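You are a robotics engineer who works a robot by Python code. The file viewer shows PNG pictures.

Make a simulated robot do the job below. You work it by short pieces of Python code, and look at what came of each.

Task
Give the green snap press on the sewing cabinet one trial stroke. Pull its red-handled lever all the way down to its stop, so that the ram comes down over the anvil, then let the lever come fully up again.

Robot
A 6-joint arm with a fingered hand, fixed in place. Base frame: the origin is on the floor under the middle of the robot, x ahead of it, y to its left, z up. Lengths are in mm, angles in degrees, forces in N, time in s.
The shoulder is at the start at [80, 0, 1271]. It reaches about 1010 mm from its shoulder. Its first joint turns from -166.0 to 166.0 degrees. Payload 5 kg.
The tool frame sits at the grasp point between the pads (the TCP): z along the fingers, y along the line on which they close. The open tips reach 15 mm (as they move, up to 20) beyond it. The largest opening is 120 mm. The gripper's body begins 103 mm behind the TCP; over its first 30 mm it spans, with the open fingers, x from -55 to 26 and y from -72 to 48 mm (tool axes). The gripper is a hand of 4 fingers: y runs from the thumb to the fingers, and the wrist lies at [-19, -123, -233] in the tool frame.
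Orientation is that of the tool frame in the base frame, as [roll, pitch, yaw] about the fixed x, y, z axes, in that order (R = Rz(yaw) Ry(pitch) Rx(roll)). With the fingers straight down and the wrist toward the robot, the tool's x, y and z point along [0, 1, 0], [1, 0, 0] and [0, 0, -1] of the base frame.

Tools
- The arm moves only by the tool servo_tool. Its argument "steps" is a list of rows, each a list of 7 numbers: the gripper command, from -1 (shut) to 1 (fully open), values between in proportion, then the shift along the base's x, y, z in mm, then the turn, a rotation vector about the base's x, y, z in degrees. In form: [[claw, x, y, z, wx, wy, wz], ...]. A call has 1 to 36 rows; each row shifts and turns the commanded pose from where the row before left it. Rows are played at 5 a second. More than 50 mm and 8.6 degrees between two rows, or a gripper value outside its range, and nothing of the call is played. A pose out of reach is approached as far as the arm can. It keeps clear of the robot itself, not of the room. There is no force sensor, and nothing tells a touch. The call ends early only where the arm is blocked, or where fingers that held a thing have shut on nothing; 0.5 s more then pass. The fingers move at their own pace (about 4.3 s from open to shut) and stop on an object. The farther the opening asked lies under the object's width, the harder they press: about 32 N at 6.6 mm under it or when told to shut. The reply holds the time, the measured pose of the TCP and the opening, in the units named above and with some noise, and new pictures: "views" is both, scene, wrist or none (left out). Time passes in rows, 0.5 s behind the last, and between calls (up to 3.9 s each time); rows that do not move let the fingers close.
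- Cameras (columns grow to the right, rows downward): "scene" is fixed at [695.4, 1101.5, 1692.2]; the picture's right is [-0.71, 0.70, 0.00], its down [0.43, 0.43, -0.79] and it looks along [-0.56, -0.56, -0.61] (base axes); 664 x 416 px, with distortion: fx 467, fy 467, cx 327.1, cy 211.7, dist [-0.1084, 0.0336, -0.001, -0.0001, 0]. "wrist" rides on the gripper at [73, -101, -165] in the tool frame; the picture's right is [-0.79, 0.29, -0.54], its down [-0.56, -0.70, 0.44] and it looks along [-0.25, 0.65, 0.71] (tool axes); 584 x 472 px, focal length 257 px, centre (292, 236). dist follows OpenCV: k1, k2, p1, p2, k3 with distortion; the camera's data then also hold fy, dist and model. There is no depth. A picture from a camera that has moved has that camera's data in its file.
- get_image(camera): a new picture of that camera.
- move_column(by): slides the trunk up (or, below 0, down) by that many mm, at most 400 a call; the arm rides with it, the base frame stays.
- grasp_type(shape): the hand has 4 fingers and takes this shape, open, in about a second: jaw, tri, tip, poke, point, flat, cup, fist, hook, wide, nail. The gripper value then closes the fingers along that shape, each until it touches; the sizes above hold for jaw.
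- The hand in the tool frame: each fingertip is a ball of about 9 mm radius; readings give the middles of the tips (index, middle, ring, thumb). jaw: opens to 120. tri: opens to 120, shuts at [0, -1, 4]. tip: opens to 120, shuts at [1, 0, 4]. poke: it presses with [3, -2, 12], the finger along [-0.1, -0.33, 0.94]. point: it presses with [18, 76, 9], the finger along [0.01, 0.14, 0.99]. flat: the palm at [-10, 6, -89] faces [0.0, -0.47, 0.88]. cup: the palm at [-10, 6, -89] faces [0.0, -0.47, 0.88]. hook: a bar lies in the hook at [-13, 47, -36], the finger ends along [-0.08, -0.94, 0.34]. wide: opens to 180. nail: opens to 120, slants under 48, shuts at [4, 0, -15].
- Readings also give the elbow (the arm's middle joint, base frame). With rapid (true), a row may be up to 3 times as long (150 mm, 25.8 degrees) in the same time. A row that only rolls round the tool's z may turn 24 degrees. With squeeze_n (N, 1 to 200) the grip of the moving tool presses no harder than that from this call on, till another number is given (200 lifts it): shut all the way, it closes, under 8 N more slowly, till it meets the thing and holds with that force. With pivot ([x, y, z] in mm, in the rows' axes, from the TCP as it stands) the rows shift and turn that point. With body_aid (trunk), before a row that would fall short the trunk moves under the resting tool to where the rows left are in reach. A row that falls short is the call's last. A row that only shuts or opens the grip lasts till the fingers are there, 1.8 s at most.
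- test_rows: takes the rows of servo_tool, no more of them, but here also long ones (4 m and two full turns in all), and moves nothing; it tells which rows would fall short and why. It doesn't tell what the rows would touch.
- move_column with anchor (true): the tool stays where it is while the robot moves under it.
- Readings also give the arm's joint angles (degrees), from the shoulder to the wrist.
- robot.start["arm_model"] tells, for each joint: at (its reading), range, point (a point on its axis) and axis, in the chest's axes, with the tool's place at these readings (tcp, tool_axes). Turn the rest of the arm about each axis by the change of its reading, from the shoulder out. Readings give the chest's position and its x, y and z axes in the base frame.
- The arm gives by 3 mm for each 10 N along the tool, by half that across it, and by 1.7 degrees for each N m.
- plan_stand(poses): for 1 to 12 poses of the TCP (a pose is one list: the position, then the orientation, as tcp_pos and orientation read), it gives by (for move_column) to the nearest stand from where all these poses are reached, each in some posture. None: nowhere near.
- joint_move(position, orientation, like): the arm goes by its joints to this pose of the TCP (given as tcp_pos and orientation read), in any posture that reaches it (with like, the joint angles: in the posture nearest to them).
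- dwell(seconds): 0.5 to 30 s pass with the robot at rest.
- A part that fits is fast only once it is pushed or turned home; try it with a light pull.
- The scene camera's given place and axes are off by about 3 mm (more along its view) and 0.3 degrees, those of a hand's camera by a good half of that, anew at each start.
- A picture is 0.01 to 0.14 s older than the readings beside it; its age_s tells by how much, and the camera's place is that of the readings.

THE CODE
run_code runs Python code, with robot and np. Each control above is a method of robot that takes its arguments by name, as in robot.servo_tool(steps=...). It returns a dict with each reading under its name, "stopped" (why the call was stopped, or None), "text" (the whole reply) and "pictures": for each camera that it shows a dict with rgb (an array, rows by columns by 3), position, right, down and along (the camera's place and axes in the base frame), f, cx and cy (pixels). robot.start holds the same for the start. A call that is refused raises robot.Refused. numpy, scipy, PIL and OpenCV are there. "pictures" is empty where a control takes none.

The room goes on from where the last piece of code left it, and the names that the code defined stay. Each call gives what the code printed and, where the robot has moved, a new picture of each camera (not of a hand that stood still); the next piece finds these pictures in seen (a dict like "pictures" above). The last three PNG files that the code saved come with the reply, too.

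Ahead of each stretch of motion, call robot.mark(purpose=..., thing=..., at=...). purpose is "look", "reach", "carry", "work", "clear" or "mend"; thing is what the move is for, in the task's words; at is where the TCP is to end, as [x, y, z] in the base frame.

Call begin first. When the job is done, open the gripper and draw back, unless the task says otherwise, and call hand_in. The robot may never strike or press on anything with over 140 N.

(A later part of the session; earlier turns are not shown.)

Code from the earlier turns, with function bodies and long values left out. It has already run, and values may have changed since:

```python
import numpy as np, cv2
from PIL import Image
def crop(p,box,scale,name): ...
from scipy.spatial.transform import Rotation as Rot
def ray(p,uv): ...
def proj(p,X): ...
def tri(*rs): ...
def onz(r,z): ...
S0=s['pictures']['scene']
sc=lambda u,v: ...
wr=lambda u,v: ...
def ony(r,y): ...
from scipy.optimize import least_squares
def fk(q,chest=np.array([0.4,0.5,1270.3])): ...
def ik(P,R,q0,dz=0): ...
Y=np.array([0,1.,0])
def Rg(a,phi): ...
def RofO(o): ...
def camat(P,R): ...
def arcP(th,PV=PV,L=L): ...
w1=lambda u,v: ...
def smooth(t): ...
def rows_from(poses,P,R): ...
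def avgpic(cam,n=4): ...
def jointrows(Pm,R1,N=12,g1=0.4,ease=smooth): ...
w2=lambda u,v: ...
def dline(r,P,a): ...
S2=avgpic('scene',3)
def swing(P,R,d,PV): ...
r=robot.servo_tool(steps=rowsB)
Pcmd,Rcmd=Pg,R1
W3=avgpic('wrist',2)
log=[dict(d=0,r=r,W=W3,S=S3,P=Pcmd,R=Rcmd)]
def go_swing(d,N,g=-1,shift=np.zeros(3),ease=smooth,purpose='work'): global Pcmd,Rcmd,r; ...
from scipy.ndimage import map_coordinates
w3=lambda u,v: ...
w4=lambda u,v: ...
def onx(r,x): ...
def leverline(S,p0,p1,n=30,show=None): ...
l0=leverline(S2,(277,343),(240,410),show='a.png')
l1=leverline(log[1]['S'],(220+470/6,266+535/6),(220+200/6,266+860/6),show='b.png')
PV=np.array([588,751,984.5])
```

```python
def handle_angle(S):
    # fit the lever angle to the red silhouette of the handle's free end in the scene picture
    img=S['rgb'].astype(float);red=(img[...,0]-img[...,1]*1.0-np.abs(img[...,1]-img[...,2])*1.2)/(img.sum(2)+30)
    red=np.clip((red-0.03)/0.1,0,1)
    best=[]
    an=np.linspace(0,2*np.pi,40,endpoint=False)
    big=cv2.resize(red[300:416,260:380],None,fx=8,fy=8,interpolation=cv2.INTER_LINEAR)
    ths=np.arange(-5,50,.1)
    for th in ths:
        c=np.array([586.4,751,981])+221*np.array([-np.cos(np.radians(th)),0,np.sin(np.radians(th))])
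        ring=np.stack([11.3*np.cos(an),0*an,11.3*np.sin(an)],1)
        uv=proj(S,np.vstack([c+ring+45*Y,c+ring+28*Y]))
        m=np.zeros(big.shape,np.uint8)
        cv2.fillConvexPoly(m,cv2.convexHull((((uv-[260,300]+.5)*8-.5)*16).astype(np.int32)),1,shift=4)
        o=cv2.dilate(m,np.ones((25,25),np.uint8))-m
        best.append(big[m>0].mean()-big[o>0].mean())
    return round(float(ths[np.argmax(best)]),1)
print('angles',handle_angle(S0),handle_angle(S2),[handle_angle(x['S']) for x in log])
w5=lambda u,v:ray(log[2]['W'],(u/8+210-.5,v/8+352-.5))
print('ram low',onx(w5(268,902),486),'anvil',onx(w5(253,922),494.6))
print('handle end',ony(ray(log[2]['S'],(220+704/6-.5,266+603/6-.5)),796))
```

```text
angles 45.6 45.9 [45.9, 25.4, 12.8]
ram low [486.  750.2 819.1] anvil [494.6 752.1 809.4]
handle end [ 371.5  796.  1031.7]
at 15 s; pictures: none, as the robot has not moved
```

```python
def go_swing(d,N,g=-1,shift=np.zeros(3),ease=smooth,purpose='work',turn=1.0):
    global Pcmd,Rcmd,r
    poses=[]
    for i in range(1,N+1):
        t=ease(i/N);P,_=swing(Pcmd,Rcmd,d*t,PV);_,R=swing(Pcmd,Rcmd,d*t*turn,PV);poses.append((g,P+shift*t,R))
    rows=rows_from(poses,Pcmd,Rcmd)
    robot.mark(purpose=purpose,thing="red-handled lever of the snap press",at=[float(x) for x in poses[-1][1]])
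    r=robot.servo_tool(steps=rows)
    Pcmd,Rcmd=poses[-1][1:]
    print(r['text']);print('stopped',r['stopped'])
    e=np.array(r['tcp_pos'])-Pcmd
    er=(Pcmd-PV)*[1,0,1];er/=np.linalg.norm(er);et=np.array([er[2],0,-er[0]])
    print('cmd',Pcmd,'give: radial %.1f, tangent(up) %.1f, y %.1f'%(e@er,e@et,e[1]),'rot',Rot.from_matrix(RofO(r['orientation'])@Rcmd.T).as_rotvec(degrees=True))
    log.append(dict(d=log[-1]['d']+d,r=r,W=avgpic('wrist',3),S=avgpic('scene',2),P=Pcmd,R=Rcmd))
    print('lever angle',handle_angle(log[-1]['S']))
    crop(log[-1]['W'],(190,222,370,472),4,'a.png')
    crop(log[-1]['S'],(220,266,400,416),6,'b.png')
    crop(log[-1]['W'],(210,352,330,472),8,'c.png')
go_swing(5,5,turn=0.0)
```

```text
clock: 16.0
tcp_pos: [370.9, 742.8, 1015.7]
orientation: [120.9, -17.4, 114.8]
width: 13.4
shape: jaw
fingertips: [[5.0, 17.5, 5.4], [-15.0, 14.1, 5.1], [-34.4, 9.8, -0.2], [-2.4, -17.3, 2.4]]
joint angles: [-84.3, 42.3, 0.0, 77.9, -80.0, -62.5, 76.2]
elbow: [111.6, 301.4, 882.4]
joints allow a turn about the tool's z of: [100.0, -230.0]
trunk travel left (down, up): [-440.0, 400.0]
chest position: [0.6, -1.3, 1161.4]
chest axes: [[1.0, -0.0001, -0.0002], [0.0001, 1.0, 0.0009], [0.0002, -0.0009, 1.0]]
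stopped None
cmd [ 368.1  746.  1011.8] give: radial -2.3, tangent(up) 4.2, y -3.2 rot [ 0.8 -1.  -0.6]
lever angle 8.3
at 16 s; pictures: scene, wrist, a.png, b.png, c.png
```

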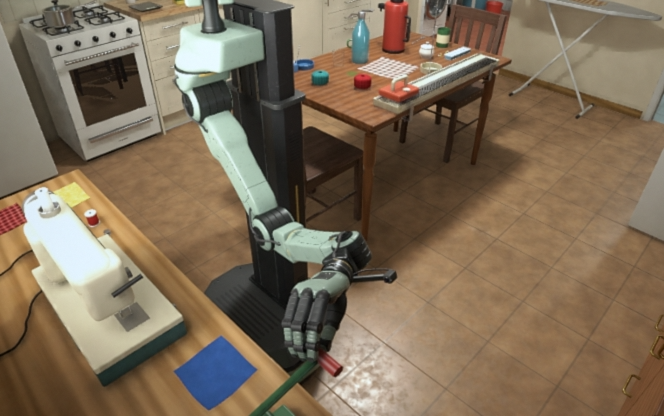

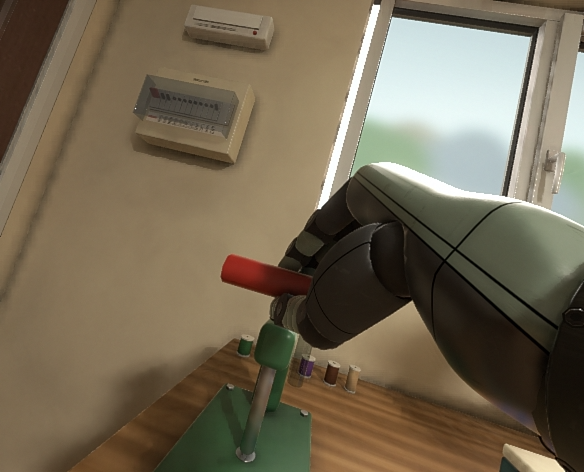

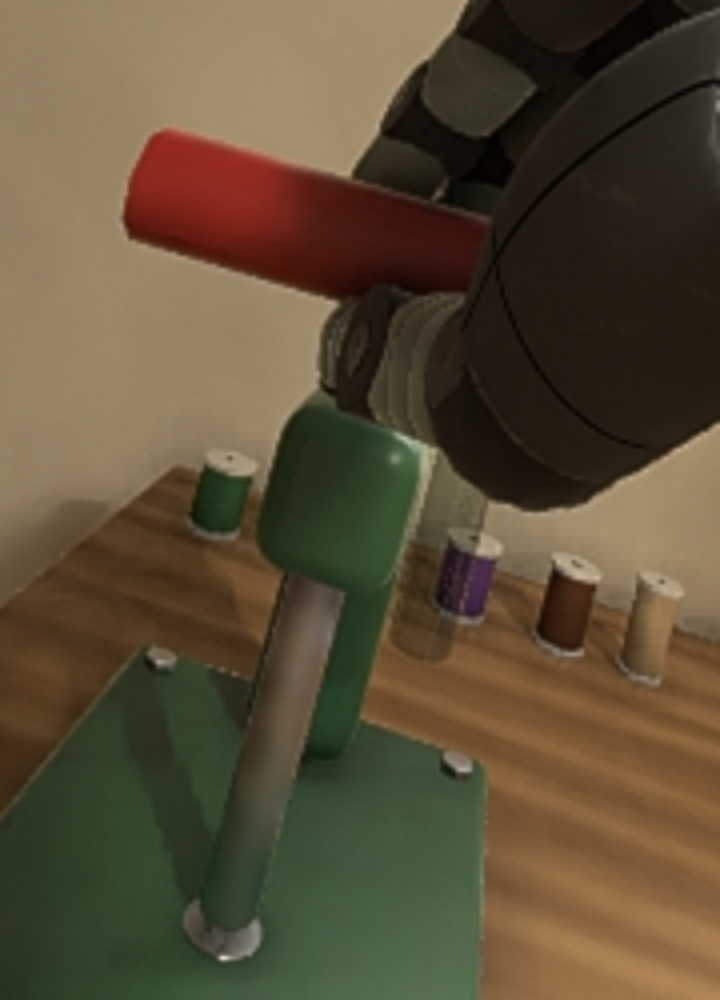

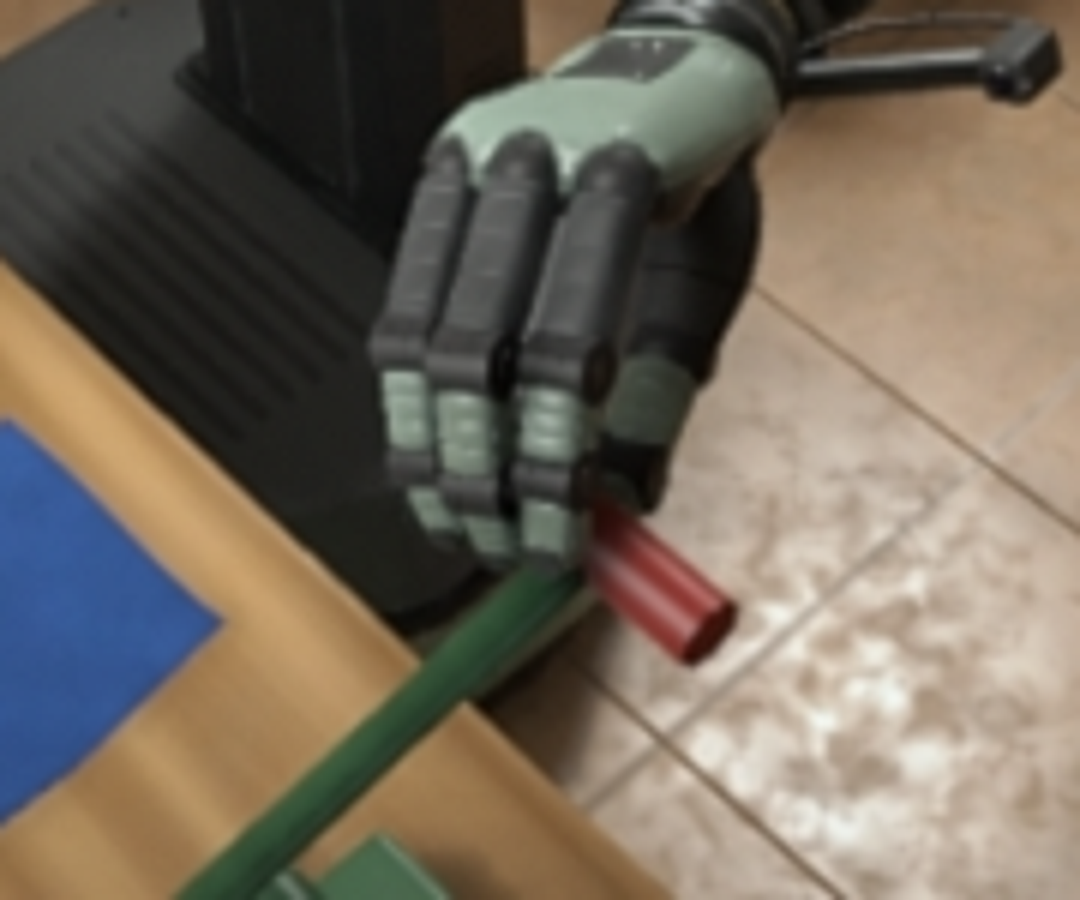

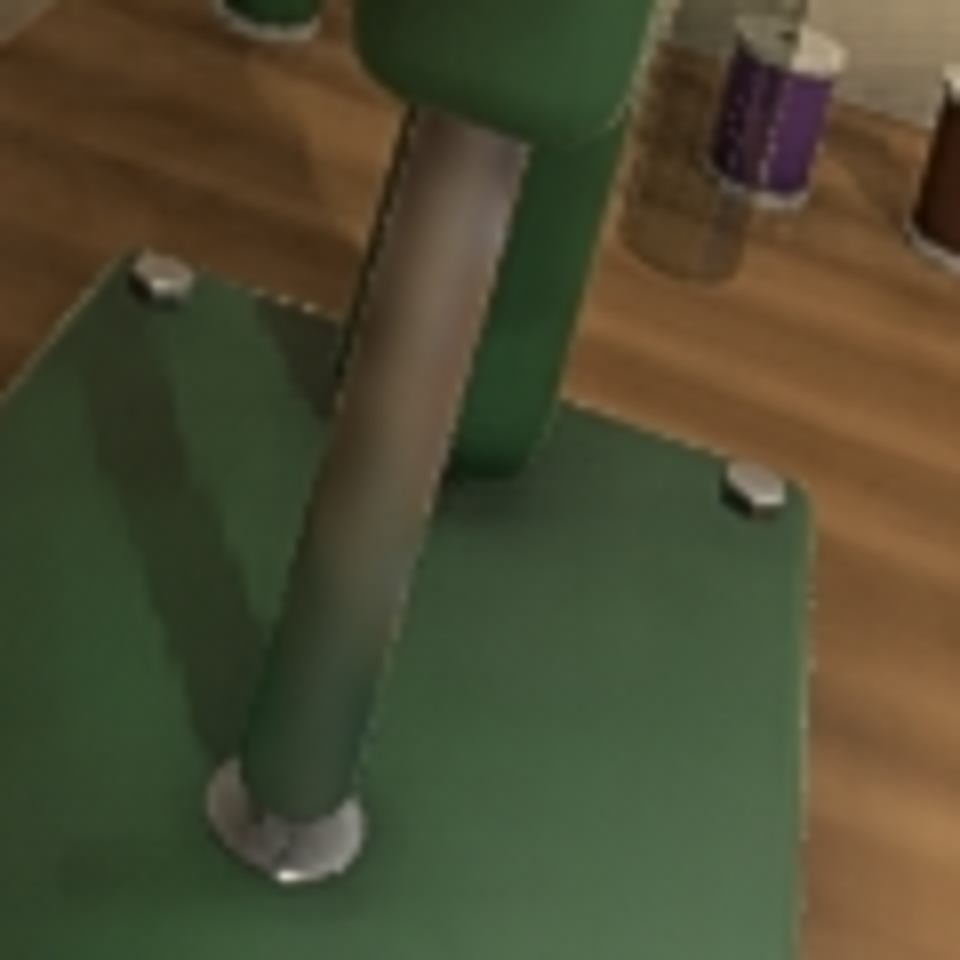

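```python
w6=lambda u,v:ray(log[3]['W'],(u/8+210-.5,v/8+352-.5))
print('ram low',onx(w6(293,822),486),'anvil',onx(w6(285,818),494.6))
go_swing(3,4,turn=0.8)
```

```text
ram low [486.  749.  815.4] anvil [494.6 750.9 809.6]
clock: 17.1
tcp_pos: [370.1, 742.1, 1006.4]
orientation: [118.9, -16.8, 115.4]
width: 13.1
shape: jaw
fingertips: [[5.7, 18.1, 5.1], [-15.0, 14.1, 5.1], [-34.4, 9.8, -0.2], [-2.4, -17.3, 2.4]]
joint angles: [-84.3, 41.0, 0.0, 76.9, -83.1, -61.0, 79.2]
elbow: [109.4, 294.6, 878.4]
joints allow a turn about the tool's z of: [100.0, -240.0]
trunk travel left (down, up): [-440.0, 400.0]
chest position: [0.8, -1.2, 1162.3]
chest axes: [[1.0, -0.0002, -0.0003], [0.0002, 1.0, 0.0013], [0.0003, -0.0013, 1.0]]
stopped None
cmd [ 367.   746.  1000.3] give: radial -2.7, tangent(up) 6.3, y -3.9 rot [ 1.1 -0.6 -0.6]
lever angle 5.4
at 17 s; pictures: scene, wrist, a.png, b.png, c.png
```

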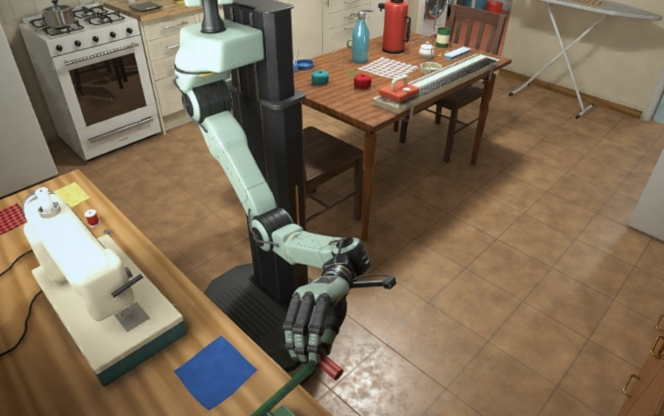

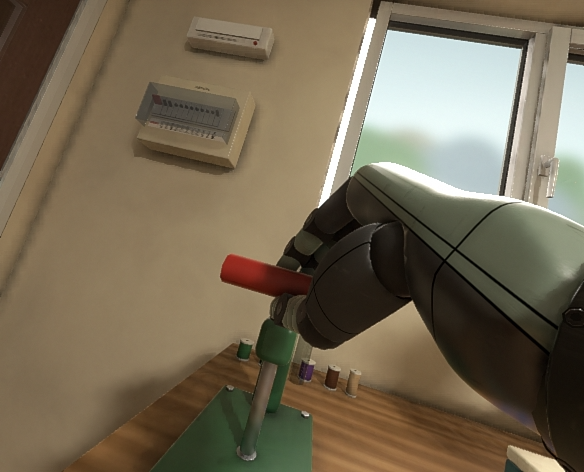

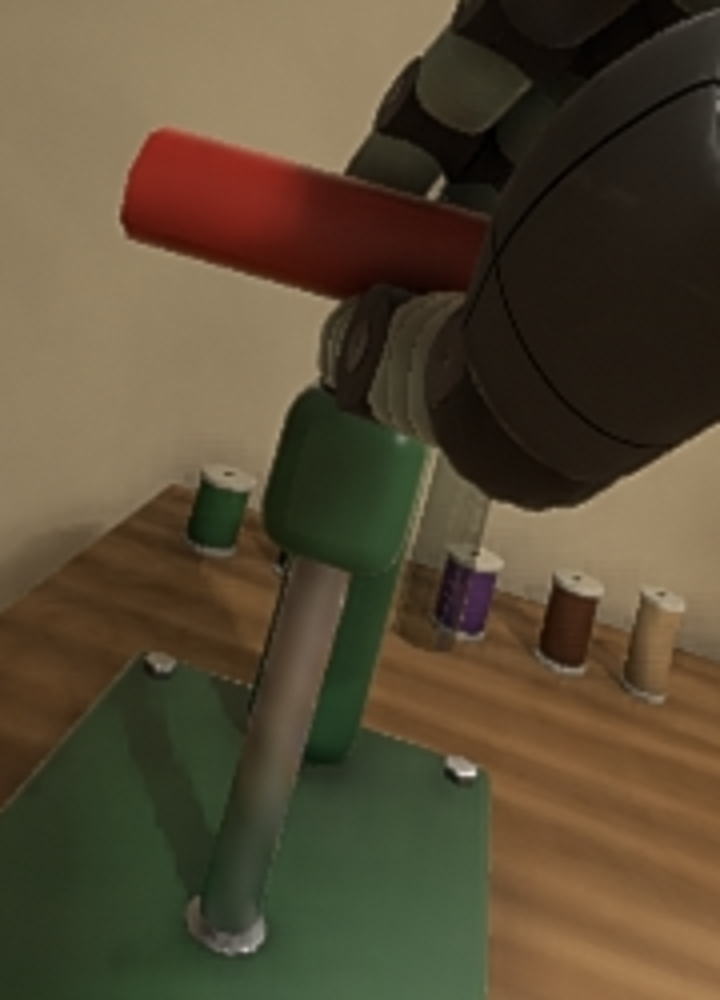

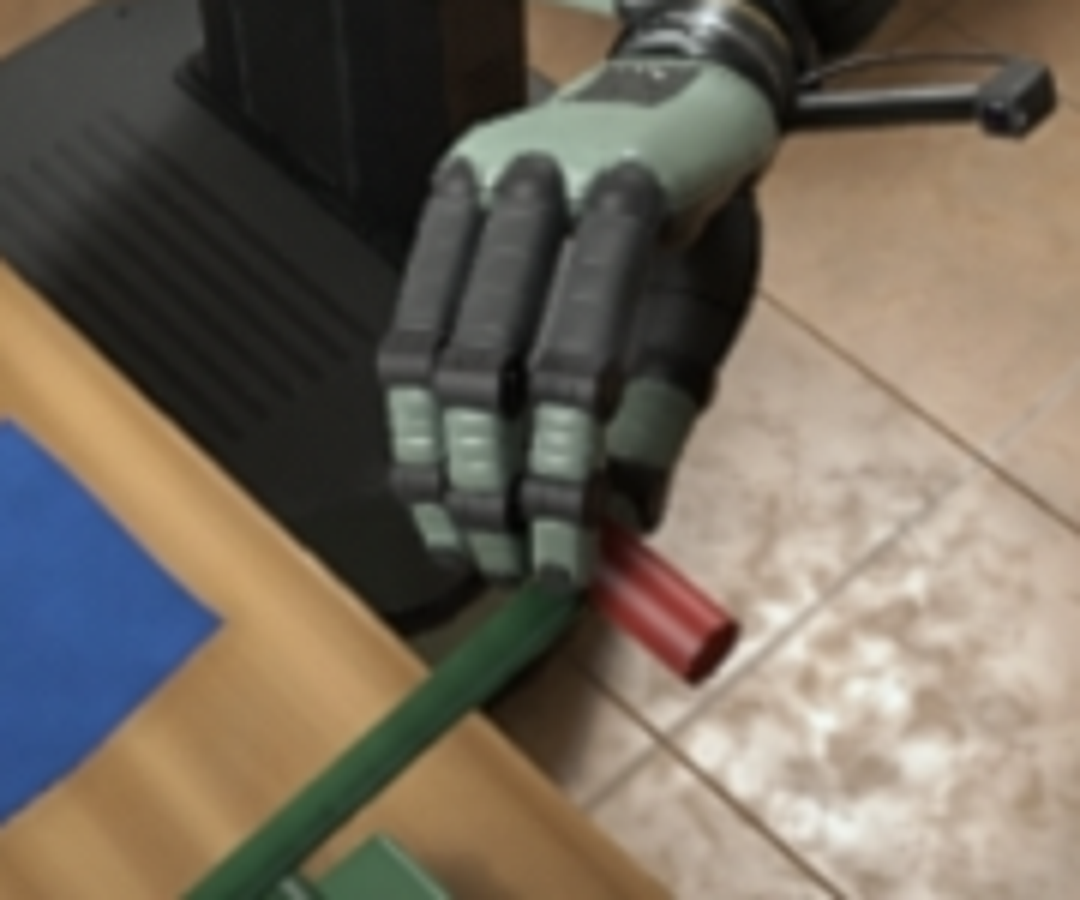

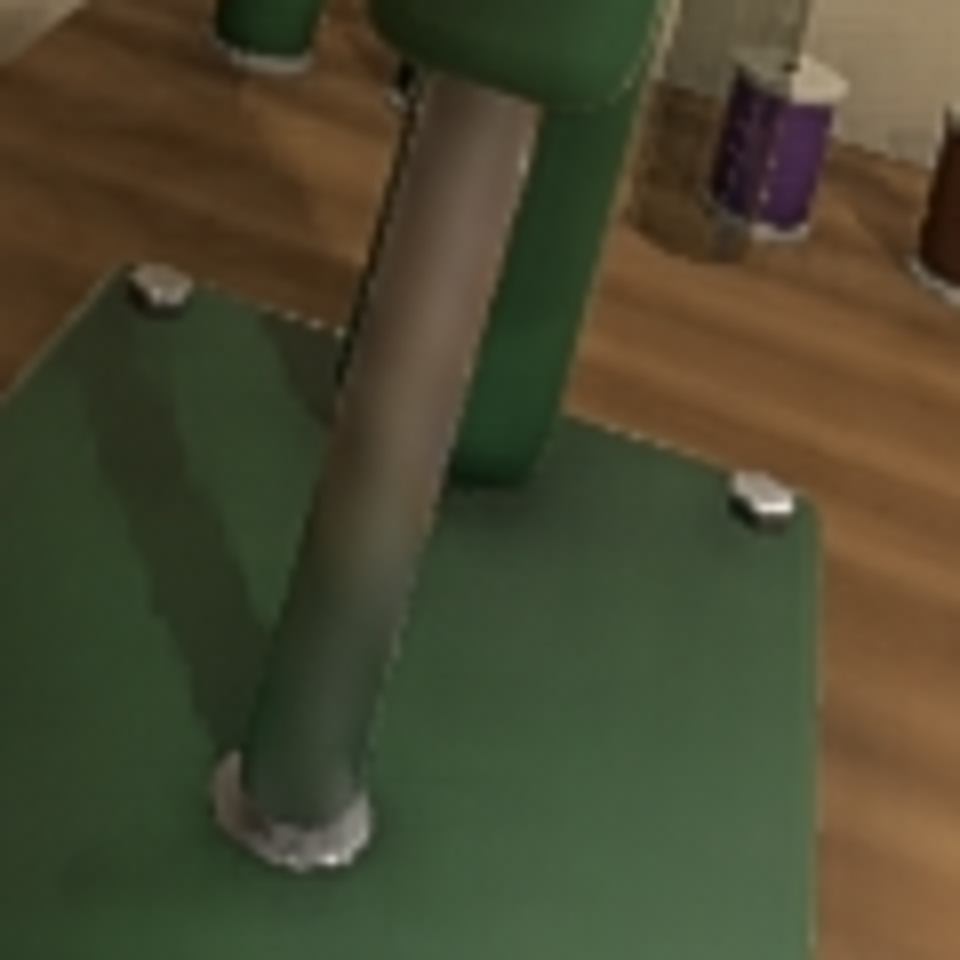

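```python
go_swing(1.3,3,turn=1.0,shift=np.array([0.5,-0.5,0]))
for x in log[-3:]: print(x['r']['tcp_pos'],x['W']['position'])
```

```text
clock: 18.2
tcp_pos: [372.0, 744.8, 998.2]
orientation: [117.8, -15.9, 116.5]
width: 11.8
shape: jaw
fingertips: [[9.9, 22.0, 6.1], [-13.6, 10.8, 2.6], [-34.4, 9.8, -0.2], [-6.7, -10.1, 0.3]]
joint angles: [-84.0, 40.3, 0.0, 76.2, -84.6, -59.3, 80.5]
elbow: [109.6, 289.7, 879.2]
joints allow a turn about the tool's z of: [100.0, -240.0]
trunk travel left (down, up): [-440.0, 400.0]
chest position: [1.6, -1.6, 1162.3]
chest axes: [[1.0, 0.0003, -0.0008], [-0.0003, 1.0, 0.0005], [0.0008, -0.0005, 1.0]]
stopped None
cmd [367.2 745.5 995.2] give: radial -4.7, tangent(up) 3.2, y -0.7 rot [ 0.7 -0.6  0.2]
lever angle 5.3
[370.9, 742.8, 1015.7] [ 164.4  725.  1037.9]
[370.1, 742.1, 1006.4] [ 164.2  724.8 1019.6]
[372.0, 744.8, 998.2] [ 165.8  724.7 1006.8]
at 18 s; pictures: scene, wrist, a.png, b.png, c.png
```

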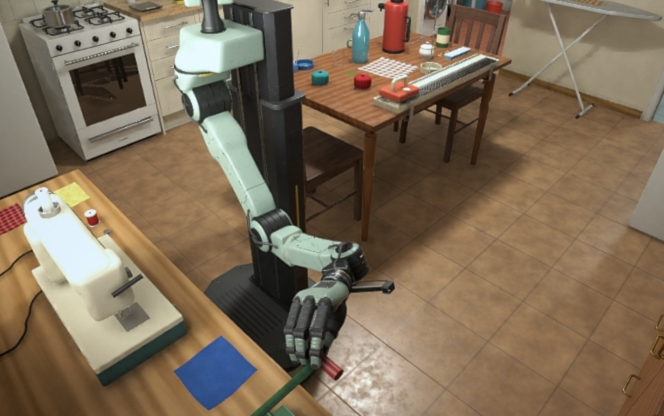

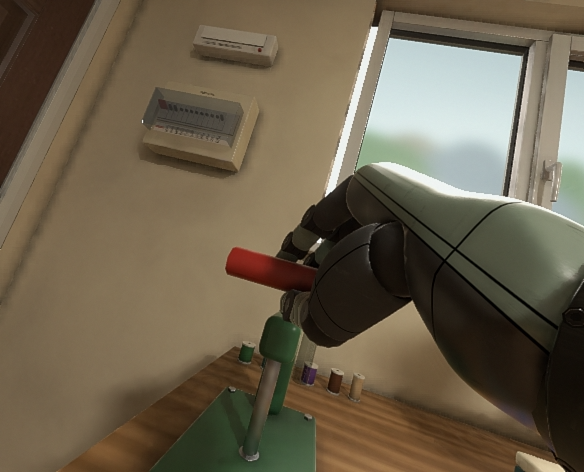

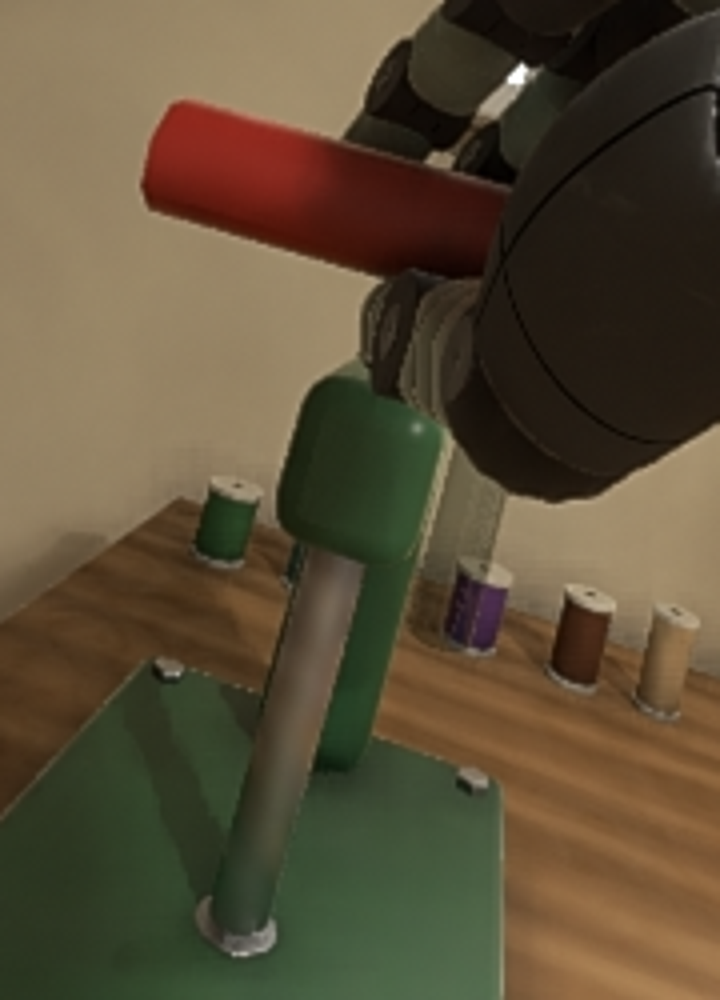

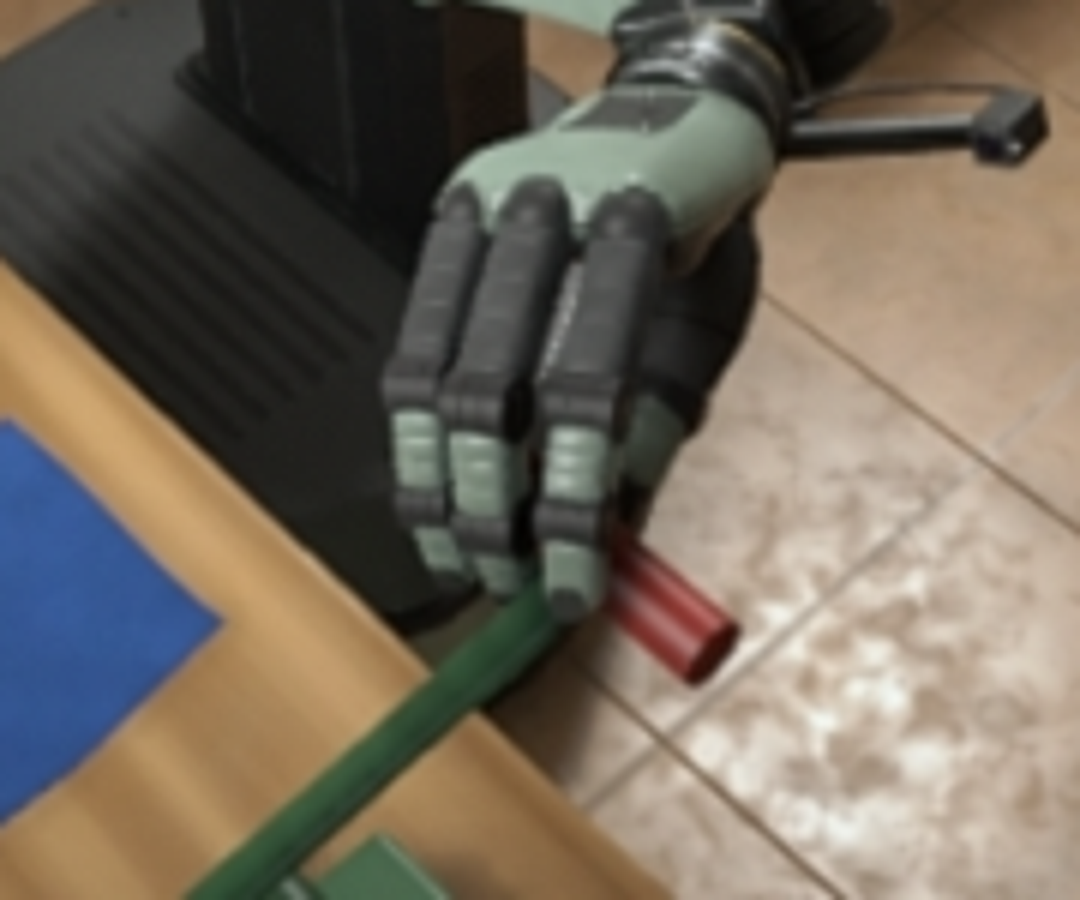

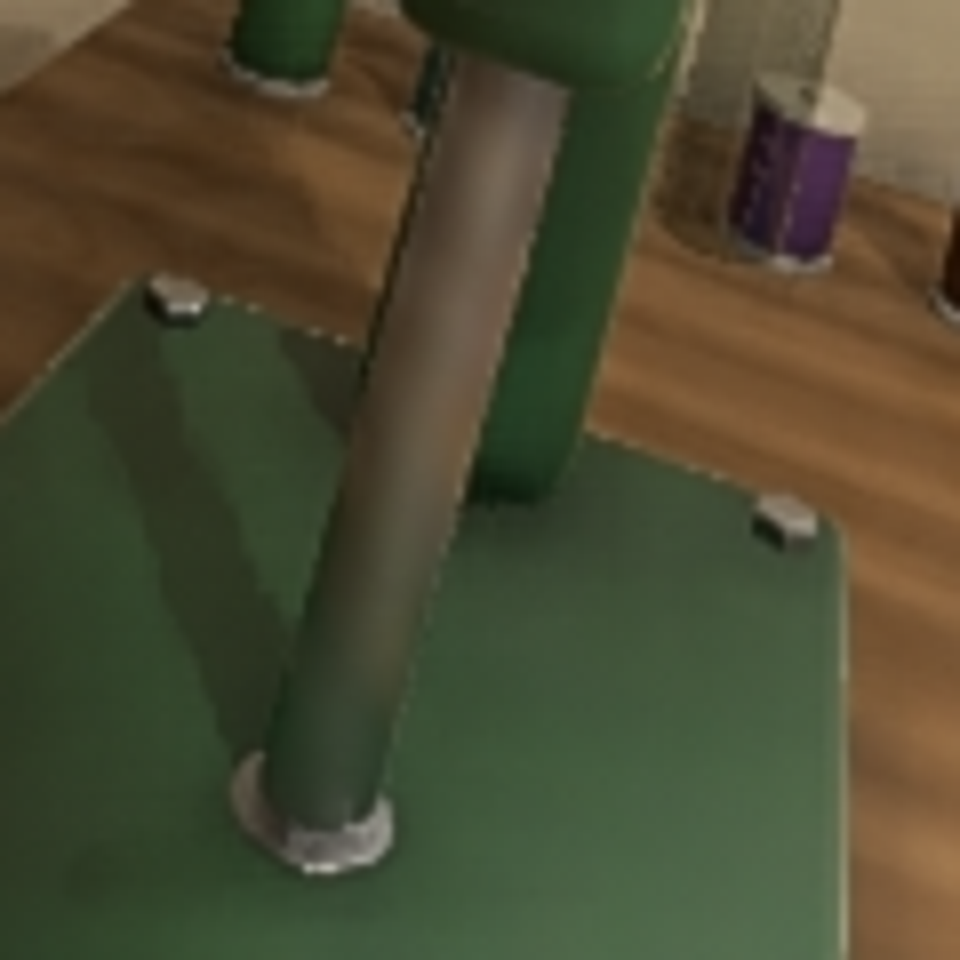

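```python
def shift_est(A,B,box):
    x0,y0,x1,y1=box
    ys,xs=np.mgrid[y0:y1,x0:x1].astype(float)
    a=A['rgb'].astype(float);b=B['rgb'].astype(float)
    def f(p):
        return np.concatenate([(map_coordinates(b[...,k],[ys+p[1],xs+p[0]],order=3)*p[2]-a[y0:y1,x0:x1,k]).ravel() for k in range(3)])
    return least_squares(f,[0,0.5,1],diff_step=None,x_scale=[1,1,.1],loss='soft_l1',f_scale=5).x
np.set_printoptions(precision=2)
print('3->4',shift_est(log[3]['S'],log[4]['S'],(326,360,348,384)))
print('4->5',shift_est(log[4]['S'],log[5]['S'],(326,360,348,384)))
for i,(a,b) in {4:((302,826),(293,808)),5:((322,830),(312,812))}.items():
    w=lambda u,v:ray(log[i]['W'],(u/8+210-.5,v/8+352-.5))
    print(i,'ram low',onx(w(*a),486),'anvil',onx(w(*b),494.6))
for x in log:
    e=np.array(x['r']['tcp_pos'])-x['P'];et=x['R'].T@e;F=x['R']@(et*[6.7,6.7,3.3])
    er=(x['P']-PV)*[1,0,1];er/=np.linalg.norm(er);tt=np.array([er[2],0,-er[0]])
    print(x['d'],'Ft %.0f Fr %.0f Fy %.0f'%(F@tt,F@er,F[1]))
ims=[cv2.resize(log[i]['W']['rgb'][432:472,228:270],None,fx=10,fy=10,interpolation=cv2.INTER_CUBIC) for i in (3,4,5)]
Image.fromarray(np.clip(np.hstack(ims)*1.6,0,255).astype(np.uint8)).save('a.png')
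```

```text
3->4 [0.28 2.82 0.99]
4->5 [0.02 0.2  1.01]
4 ram low [486.   749.99 813.26] anvil [494.6  752.6  809.53]
5 ram low [486.   748.88 812.67] anvil [494.6  751.57 809.11]
0 Ft -8 Fr -20 Fy -29
25 Ft 16 Fr -33 Fy -31
37 Ft 18 Fr -14 Fy -20
42 Ft 26 Fr -20 Fy -19
45 Ft 39 Fr -25 Fy -22
46.3 Ft 24 Fr -27 Fy -8
at 18 s; pictures: a.png
```

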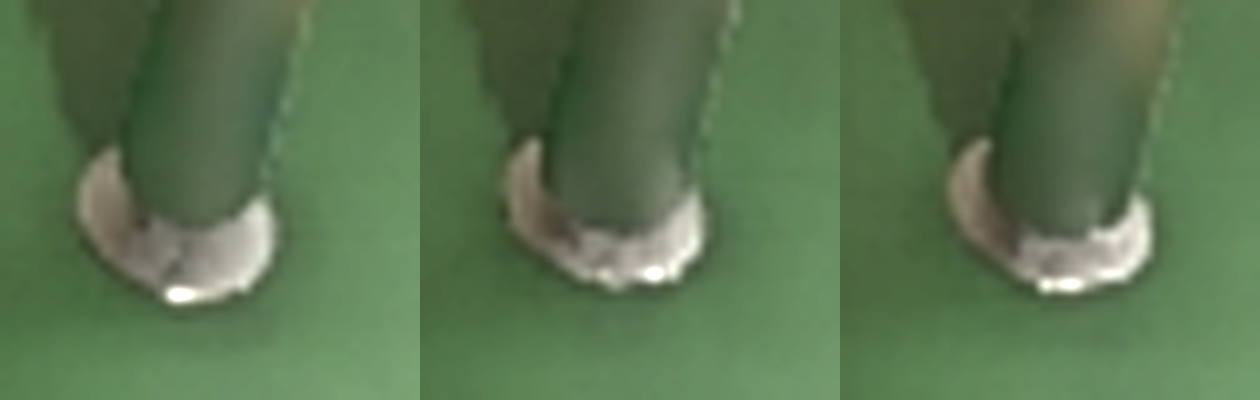

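```python
for nm,box in dict(end=(334,367,346,383),rod=(262,384,286,404),cloth=(205,330,260,380),machine=(130,310,190,370),base=(272,400,296,414)).items():
    print(nm,'3->4',shift_est(log[3]['S'],log[4]['S'],box),'4->5',shift_est(log[4]['S'],log[5]['S'],box))
def rodpos(S):
    img=S['rgb'].astype(float);out=[]
    for u in range(268,284,2):
        vc=int(round(266+(870-((u-220)*6-250)*0.82)/6))
        col=img[vc-11:vc+10,u,0]
        g=np.diff(col);k=np.arange(len(g))+.5+vc-11
        up=np.clip(-g-6,0,None)[:11];dn=np.clip(g-6,0,None)[11:]
        out.append([(k[:11]*up).sum()/up.sum(),(k[11:]*dn).sum()/max(dn.sum(),1e-6)])
    return np.array(out)
Sn=avgpic('scene',3)
rp=[rodpos(x) for x in (log[2]['S'],log[3]['S'],log[4]['S'],log[5]['S'],Sn)]
for a,b in zip(rp,rp[1:]): print(np.median(b-a,0))
ims=[cv2.resize(x['rgb'][345:416,250:350],None,fx=6,fy=6,interpolation=cv2.INTER_CUBIC).astype(float) for x in (log[4]['S'],log[5]['S'])]
Image.fromarray(np.clip(np.hstack([ims[1],128+3*(ims[1]-ims[0])]),0,255).astype(np.uint8)).save('a.png')
```

```text
end 3->4 [0.22 2.96 1.01] 4->5 [0.02 0.21 1.01]
rod 3->4 [1.52 0.73 0.99] 4->5 [0.08 0.13 1.  ]
cloth 3->4 [-0.  0.  1.] 4->5 [ 0. -0.  1.]
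machine 3->4 [ 0.01 -0.    1.  ] 4->5 [-0. -0.  1.]
base 3->4 [1.   0.93 0.98] 4->5 [0.13 0.11 0.99]
code23:11: RuntimeWarning: invalid value encountered in scalar divide
  out.append([(k[:11]*up).sum()/up.sum(),(k[11:]*dn).sum()/max(dn.sum(),1e-6)])
[ nan 2.63]
[2.03 1.85]
[0.2  0.19]
[ 0.04 -0.01]
at 18 s; pictures: a.png
```

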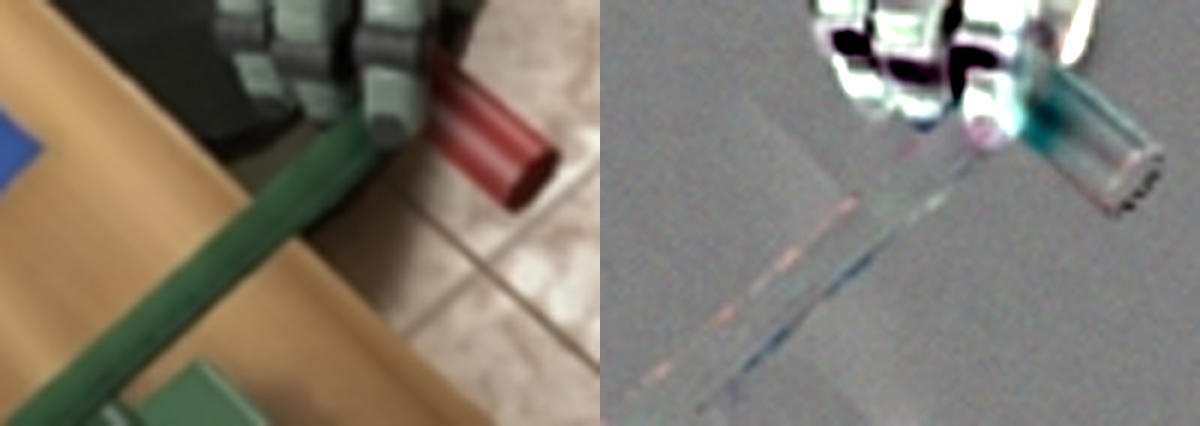

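```python
np.set_printoptions(precision=1)
go_swing(1.3,3,turn=1.0)
np.set_printoptions(precision=2)
print('end',shift_est(log[-2]['S'],log[-1]['S'],(334,367,346,383)),'rod',np.median(rodpos(log[-1]['S'])-rodpos(log[-2]['S']),0))
def load(x):
    e=np.array(x['r']['tcp_pos'])-x['P'];et=x['R'].T@e;F=x['R']@(et*[6.7,6.7,3.3])
    er=(x['P']-PV)*[1,0,1];er/=np.linalg.norm(er);tt=np.array([er[2],0,-er[0]])
    print(x['d'],'Ft %.0f Fr %.0f Fy %.0f'%(F@tt,F@er,F[1]))
load(log[-1])
```

```text
clock: 19.2
tcp_pos: [372.2, 744.2, 994.3]
orientation: [116.5, -15.0, 117.1]
width: 11.8
shape: jaw
fingertips: [[9.9, 22.0, 6.1], [-13.6, 10.8, 2.6], [-34.4, 9.8, -0.2], [-6.7, -10.1, 0.3]]
joint angles: [-84.0, 39.7, 0.0, 75.7, -86.3, -58.4, 81.5]
elbow: [111.8, 290.8, 870.2]
joints allow a turn about the tool's z of: [90.0, -240.0]
trunk travel left (down, up): [-440.0, 400.0]
chest position: [1.4, -1.4, 1162.3]
chest axes: [[1.0, 0.0, -0.0007], [0.0, 1.0, 0.0003], [0.0007, -0.0003, 1.0]]
stopped None
cmd [367.  745.5 990.2] give: radial -5.1, tangent(up) 4.2, y -1.3 rot [ 0.5 -0.8  0.5]
lever angle 4.1
end [0.07 1.23 1.01] rod [0.82 0.76]
47.599999999999994 Ft 30 Fr -31 Fy -11
at 19 s; pictures: scene, wrist, a.png, b.png, c.png
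```

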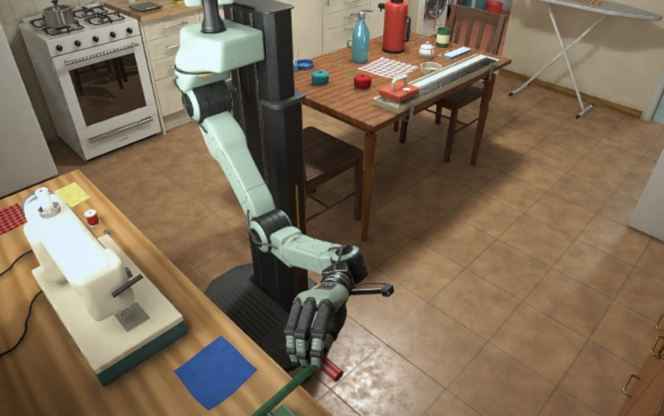

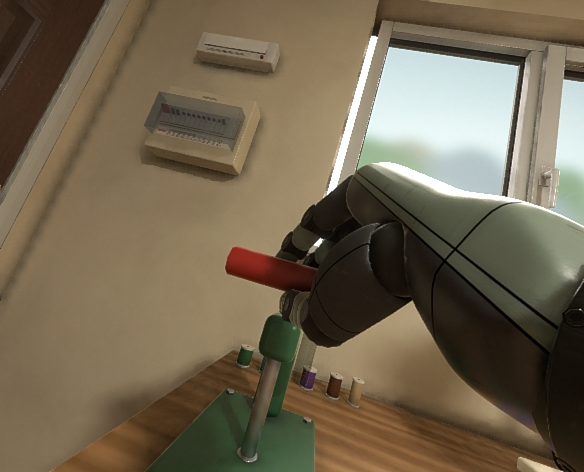

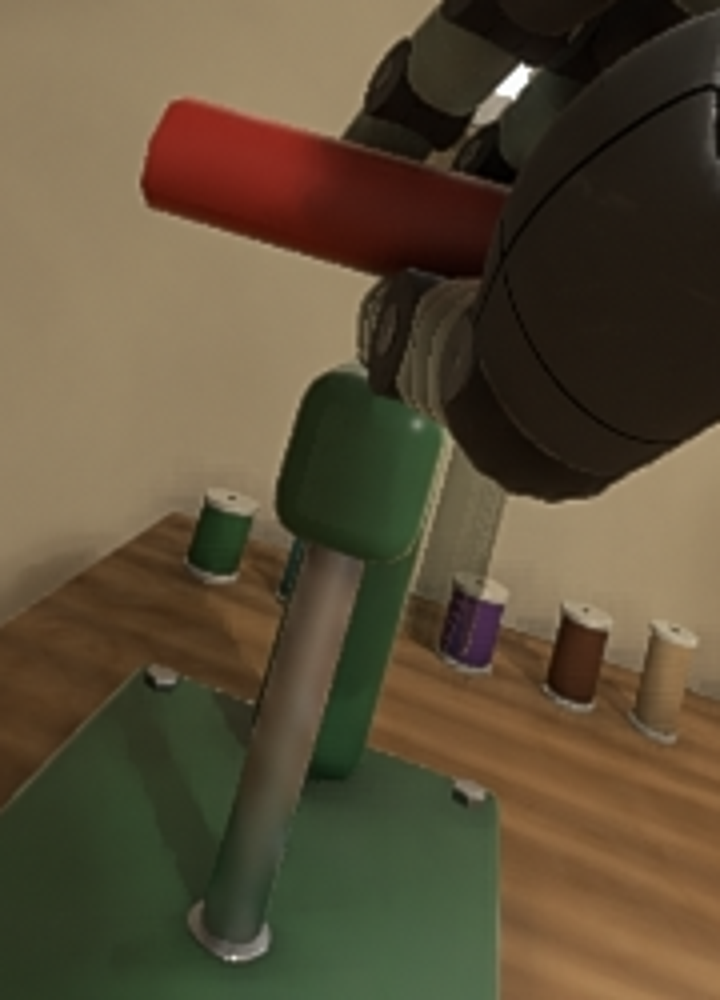

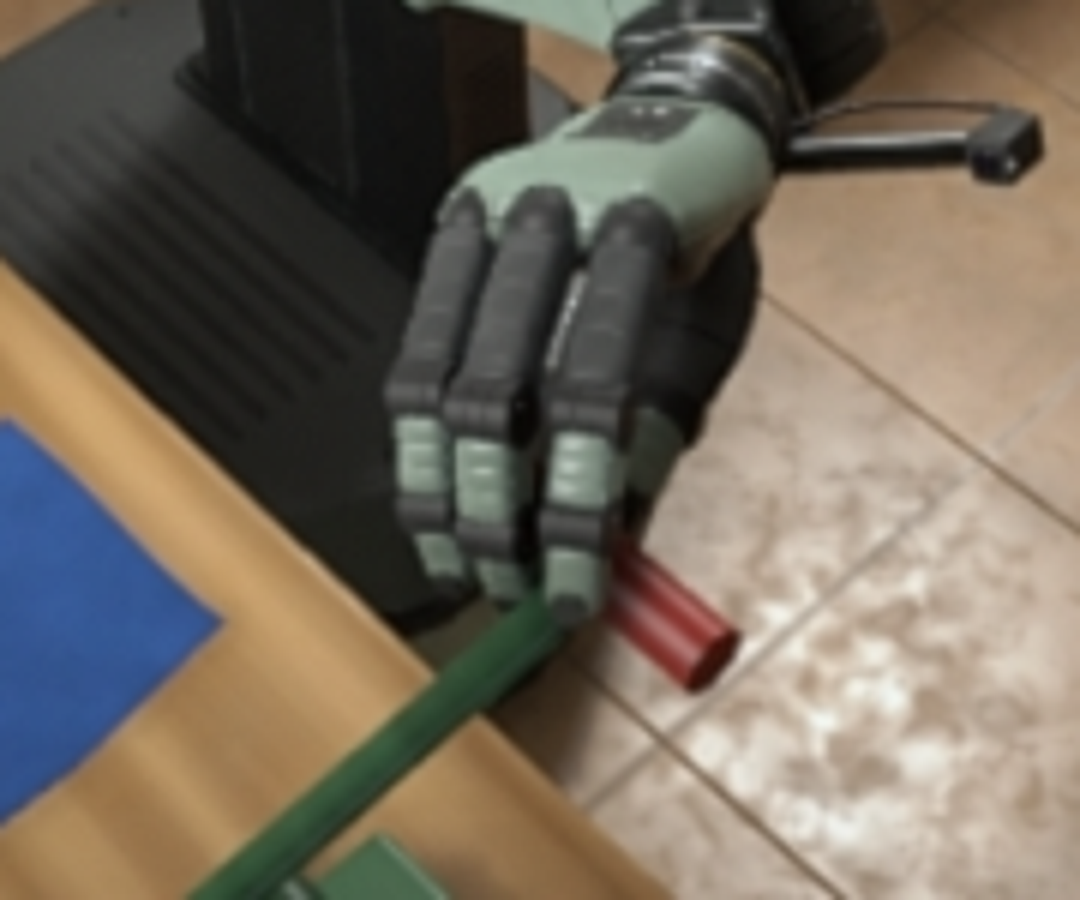

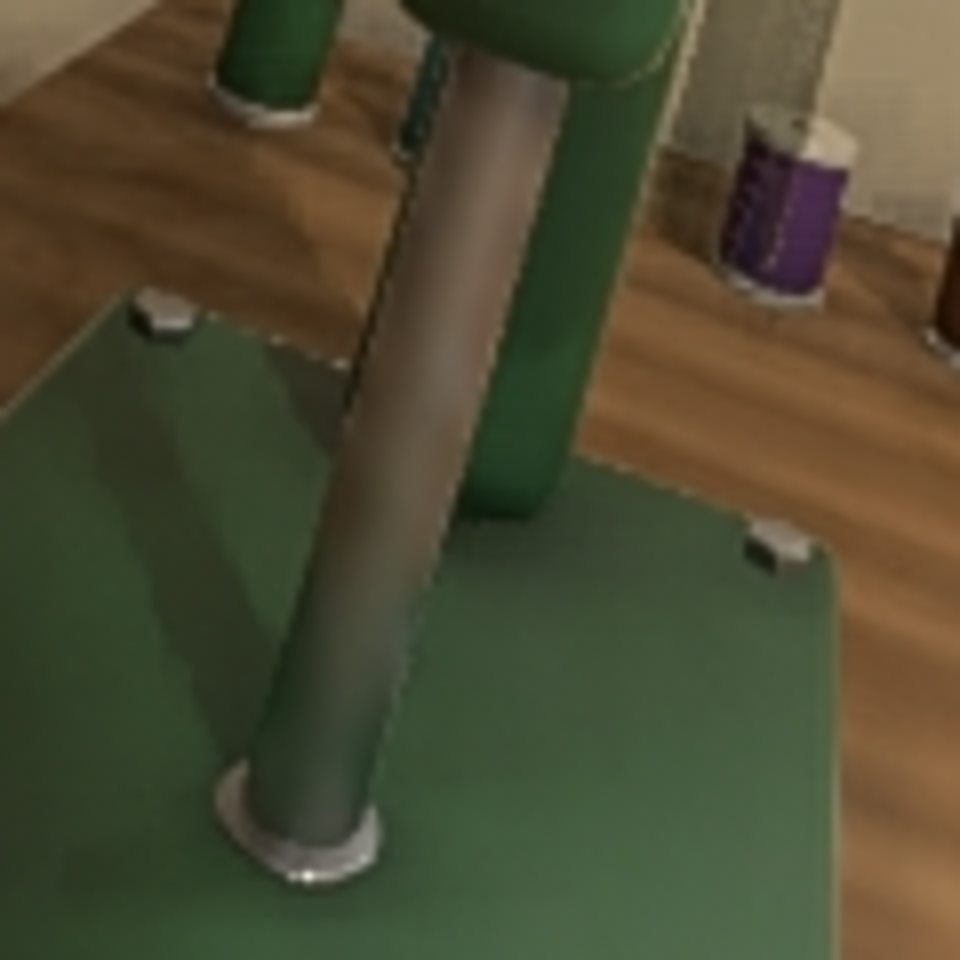

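```python
np.set_printoptions(precision=1)
go_swing(2.1,4,turn=1.0,shift=np.array([0.7,0,0]))
np.set_printoptions(precision=2)
print('end',shift_est(log[-2]['S'],log[-1]['S'],(334,368,346,385)),'rod',np.median(rodpos(log[-1]['S'])-rodpos(log[-2]['S']),0))
load(log[-1])
```

```text
clock: 20.3
tcp_pos: [370.9, 744.6, 989.0]
orientation: [114.5, -14.6, 117.7]
width: 12.8
shape: jaw
fingertips: [[10.3, 23.2, 7.1], [-13.9, 11.9, 3.0], [-34.4, 9.8, -0.2], [-6.4, -7.3, -1.4]]
joint angles: [-83.9, 39.0, 0.0, 74.6, -89.7, -57.3, 84.5]
elbow: [110.3, 283.9, 867.5]
joints allow a turn about the tool's z of: [90.0, -240.0]
trunk travel left (down, up): [-440.0, 400.0]
chest position: [1.2, -1.8, 1162.4]
chest axes: [[1.0, 0.0, -0.0004], [0.0, 1.0, 0.0007], [0.0004, -0.0007, 1.0]]
stopped None
cmd [367.6 745.5 982.1] give: radial -3.4, tangent(up) 6.8, y -0.9 rot [ 1.  -0.6  0.6]
lever angle 3.5
end [0.09 0.83 0.99] rod [0.57 0.51]
49.699999999999996 Ft 45 Fr -25 Fy -5
at 20 s; pictures: scene, wrist, a.png, b.png, c.png
```

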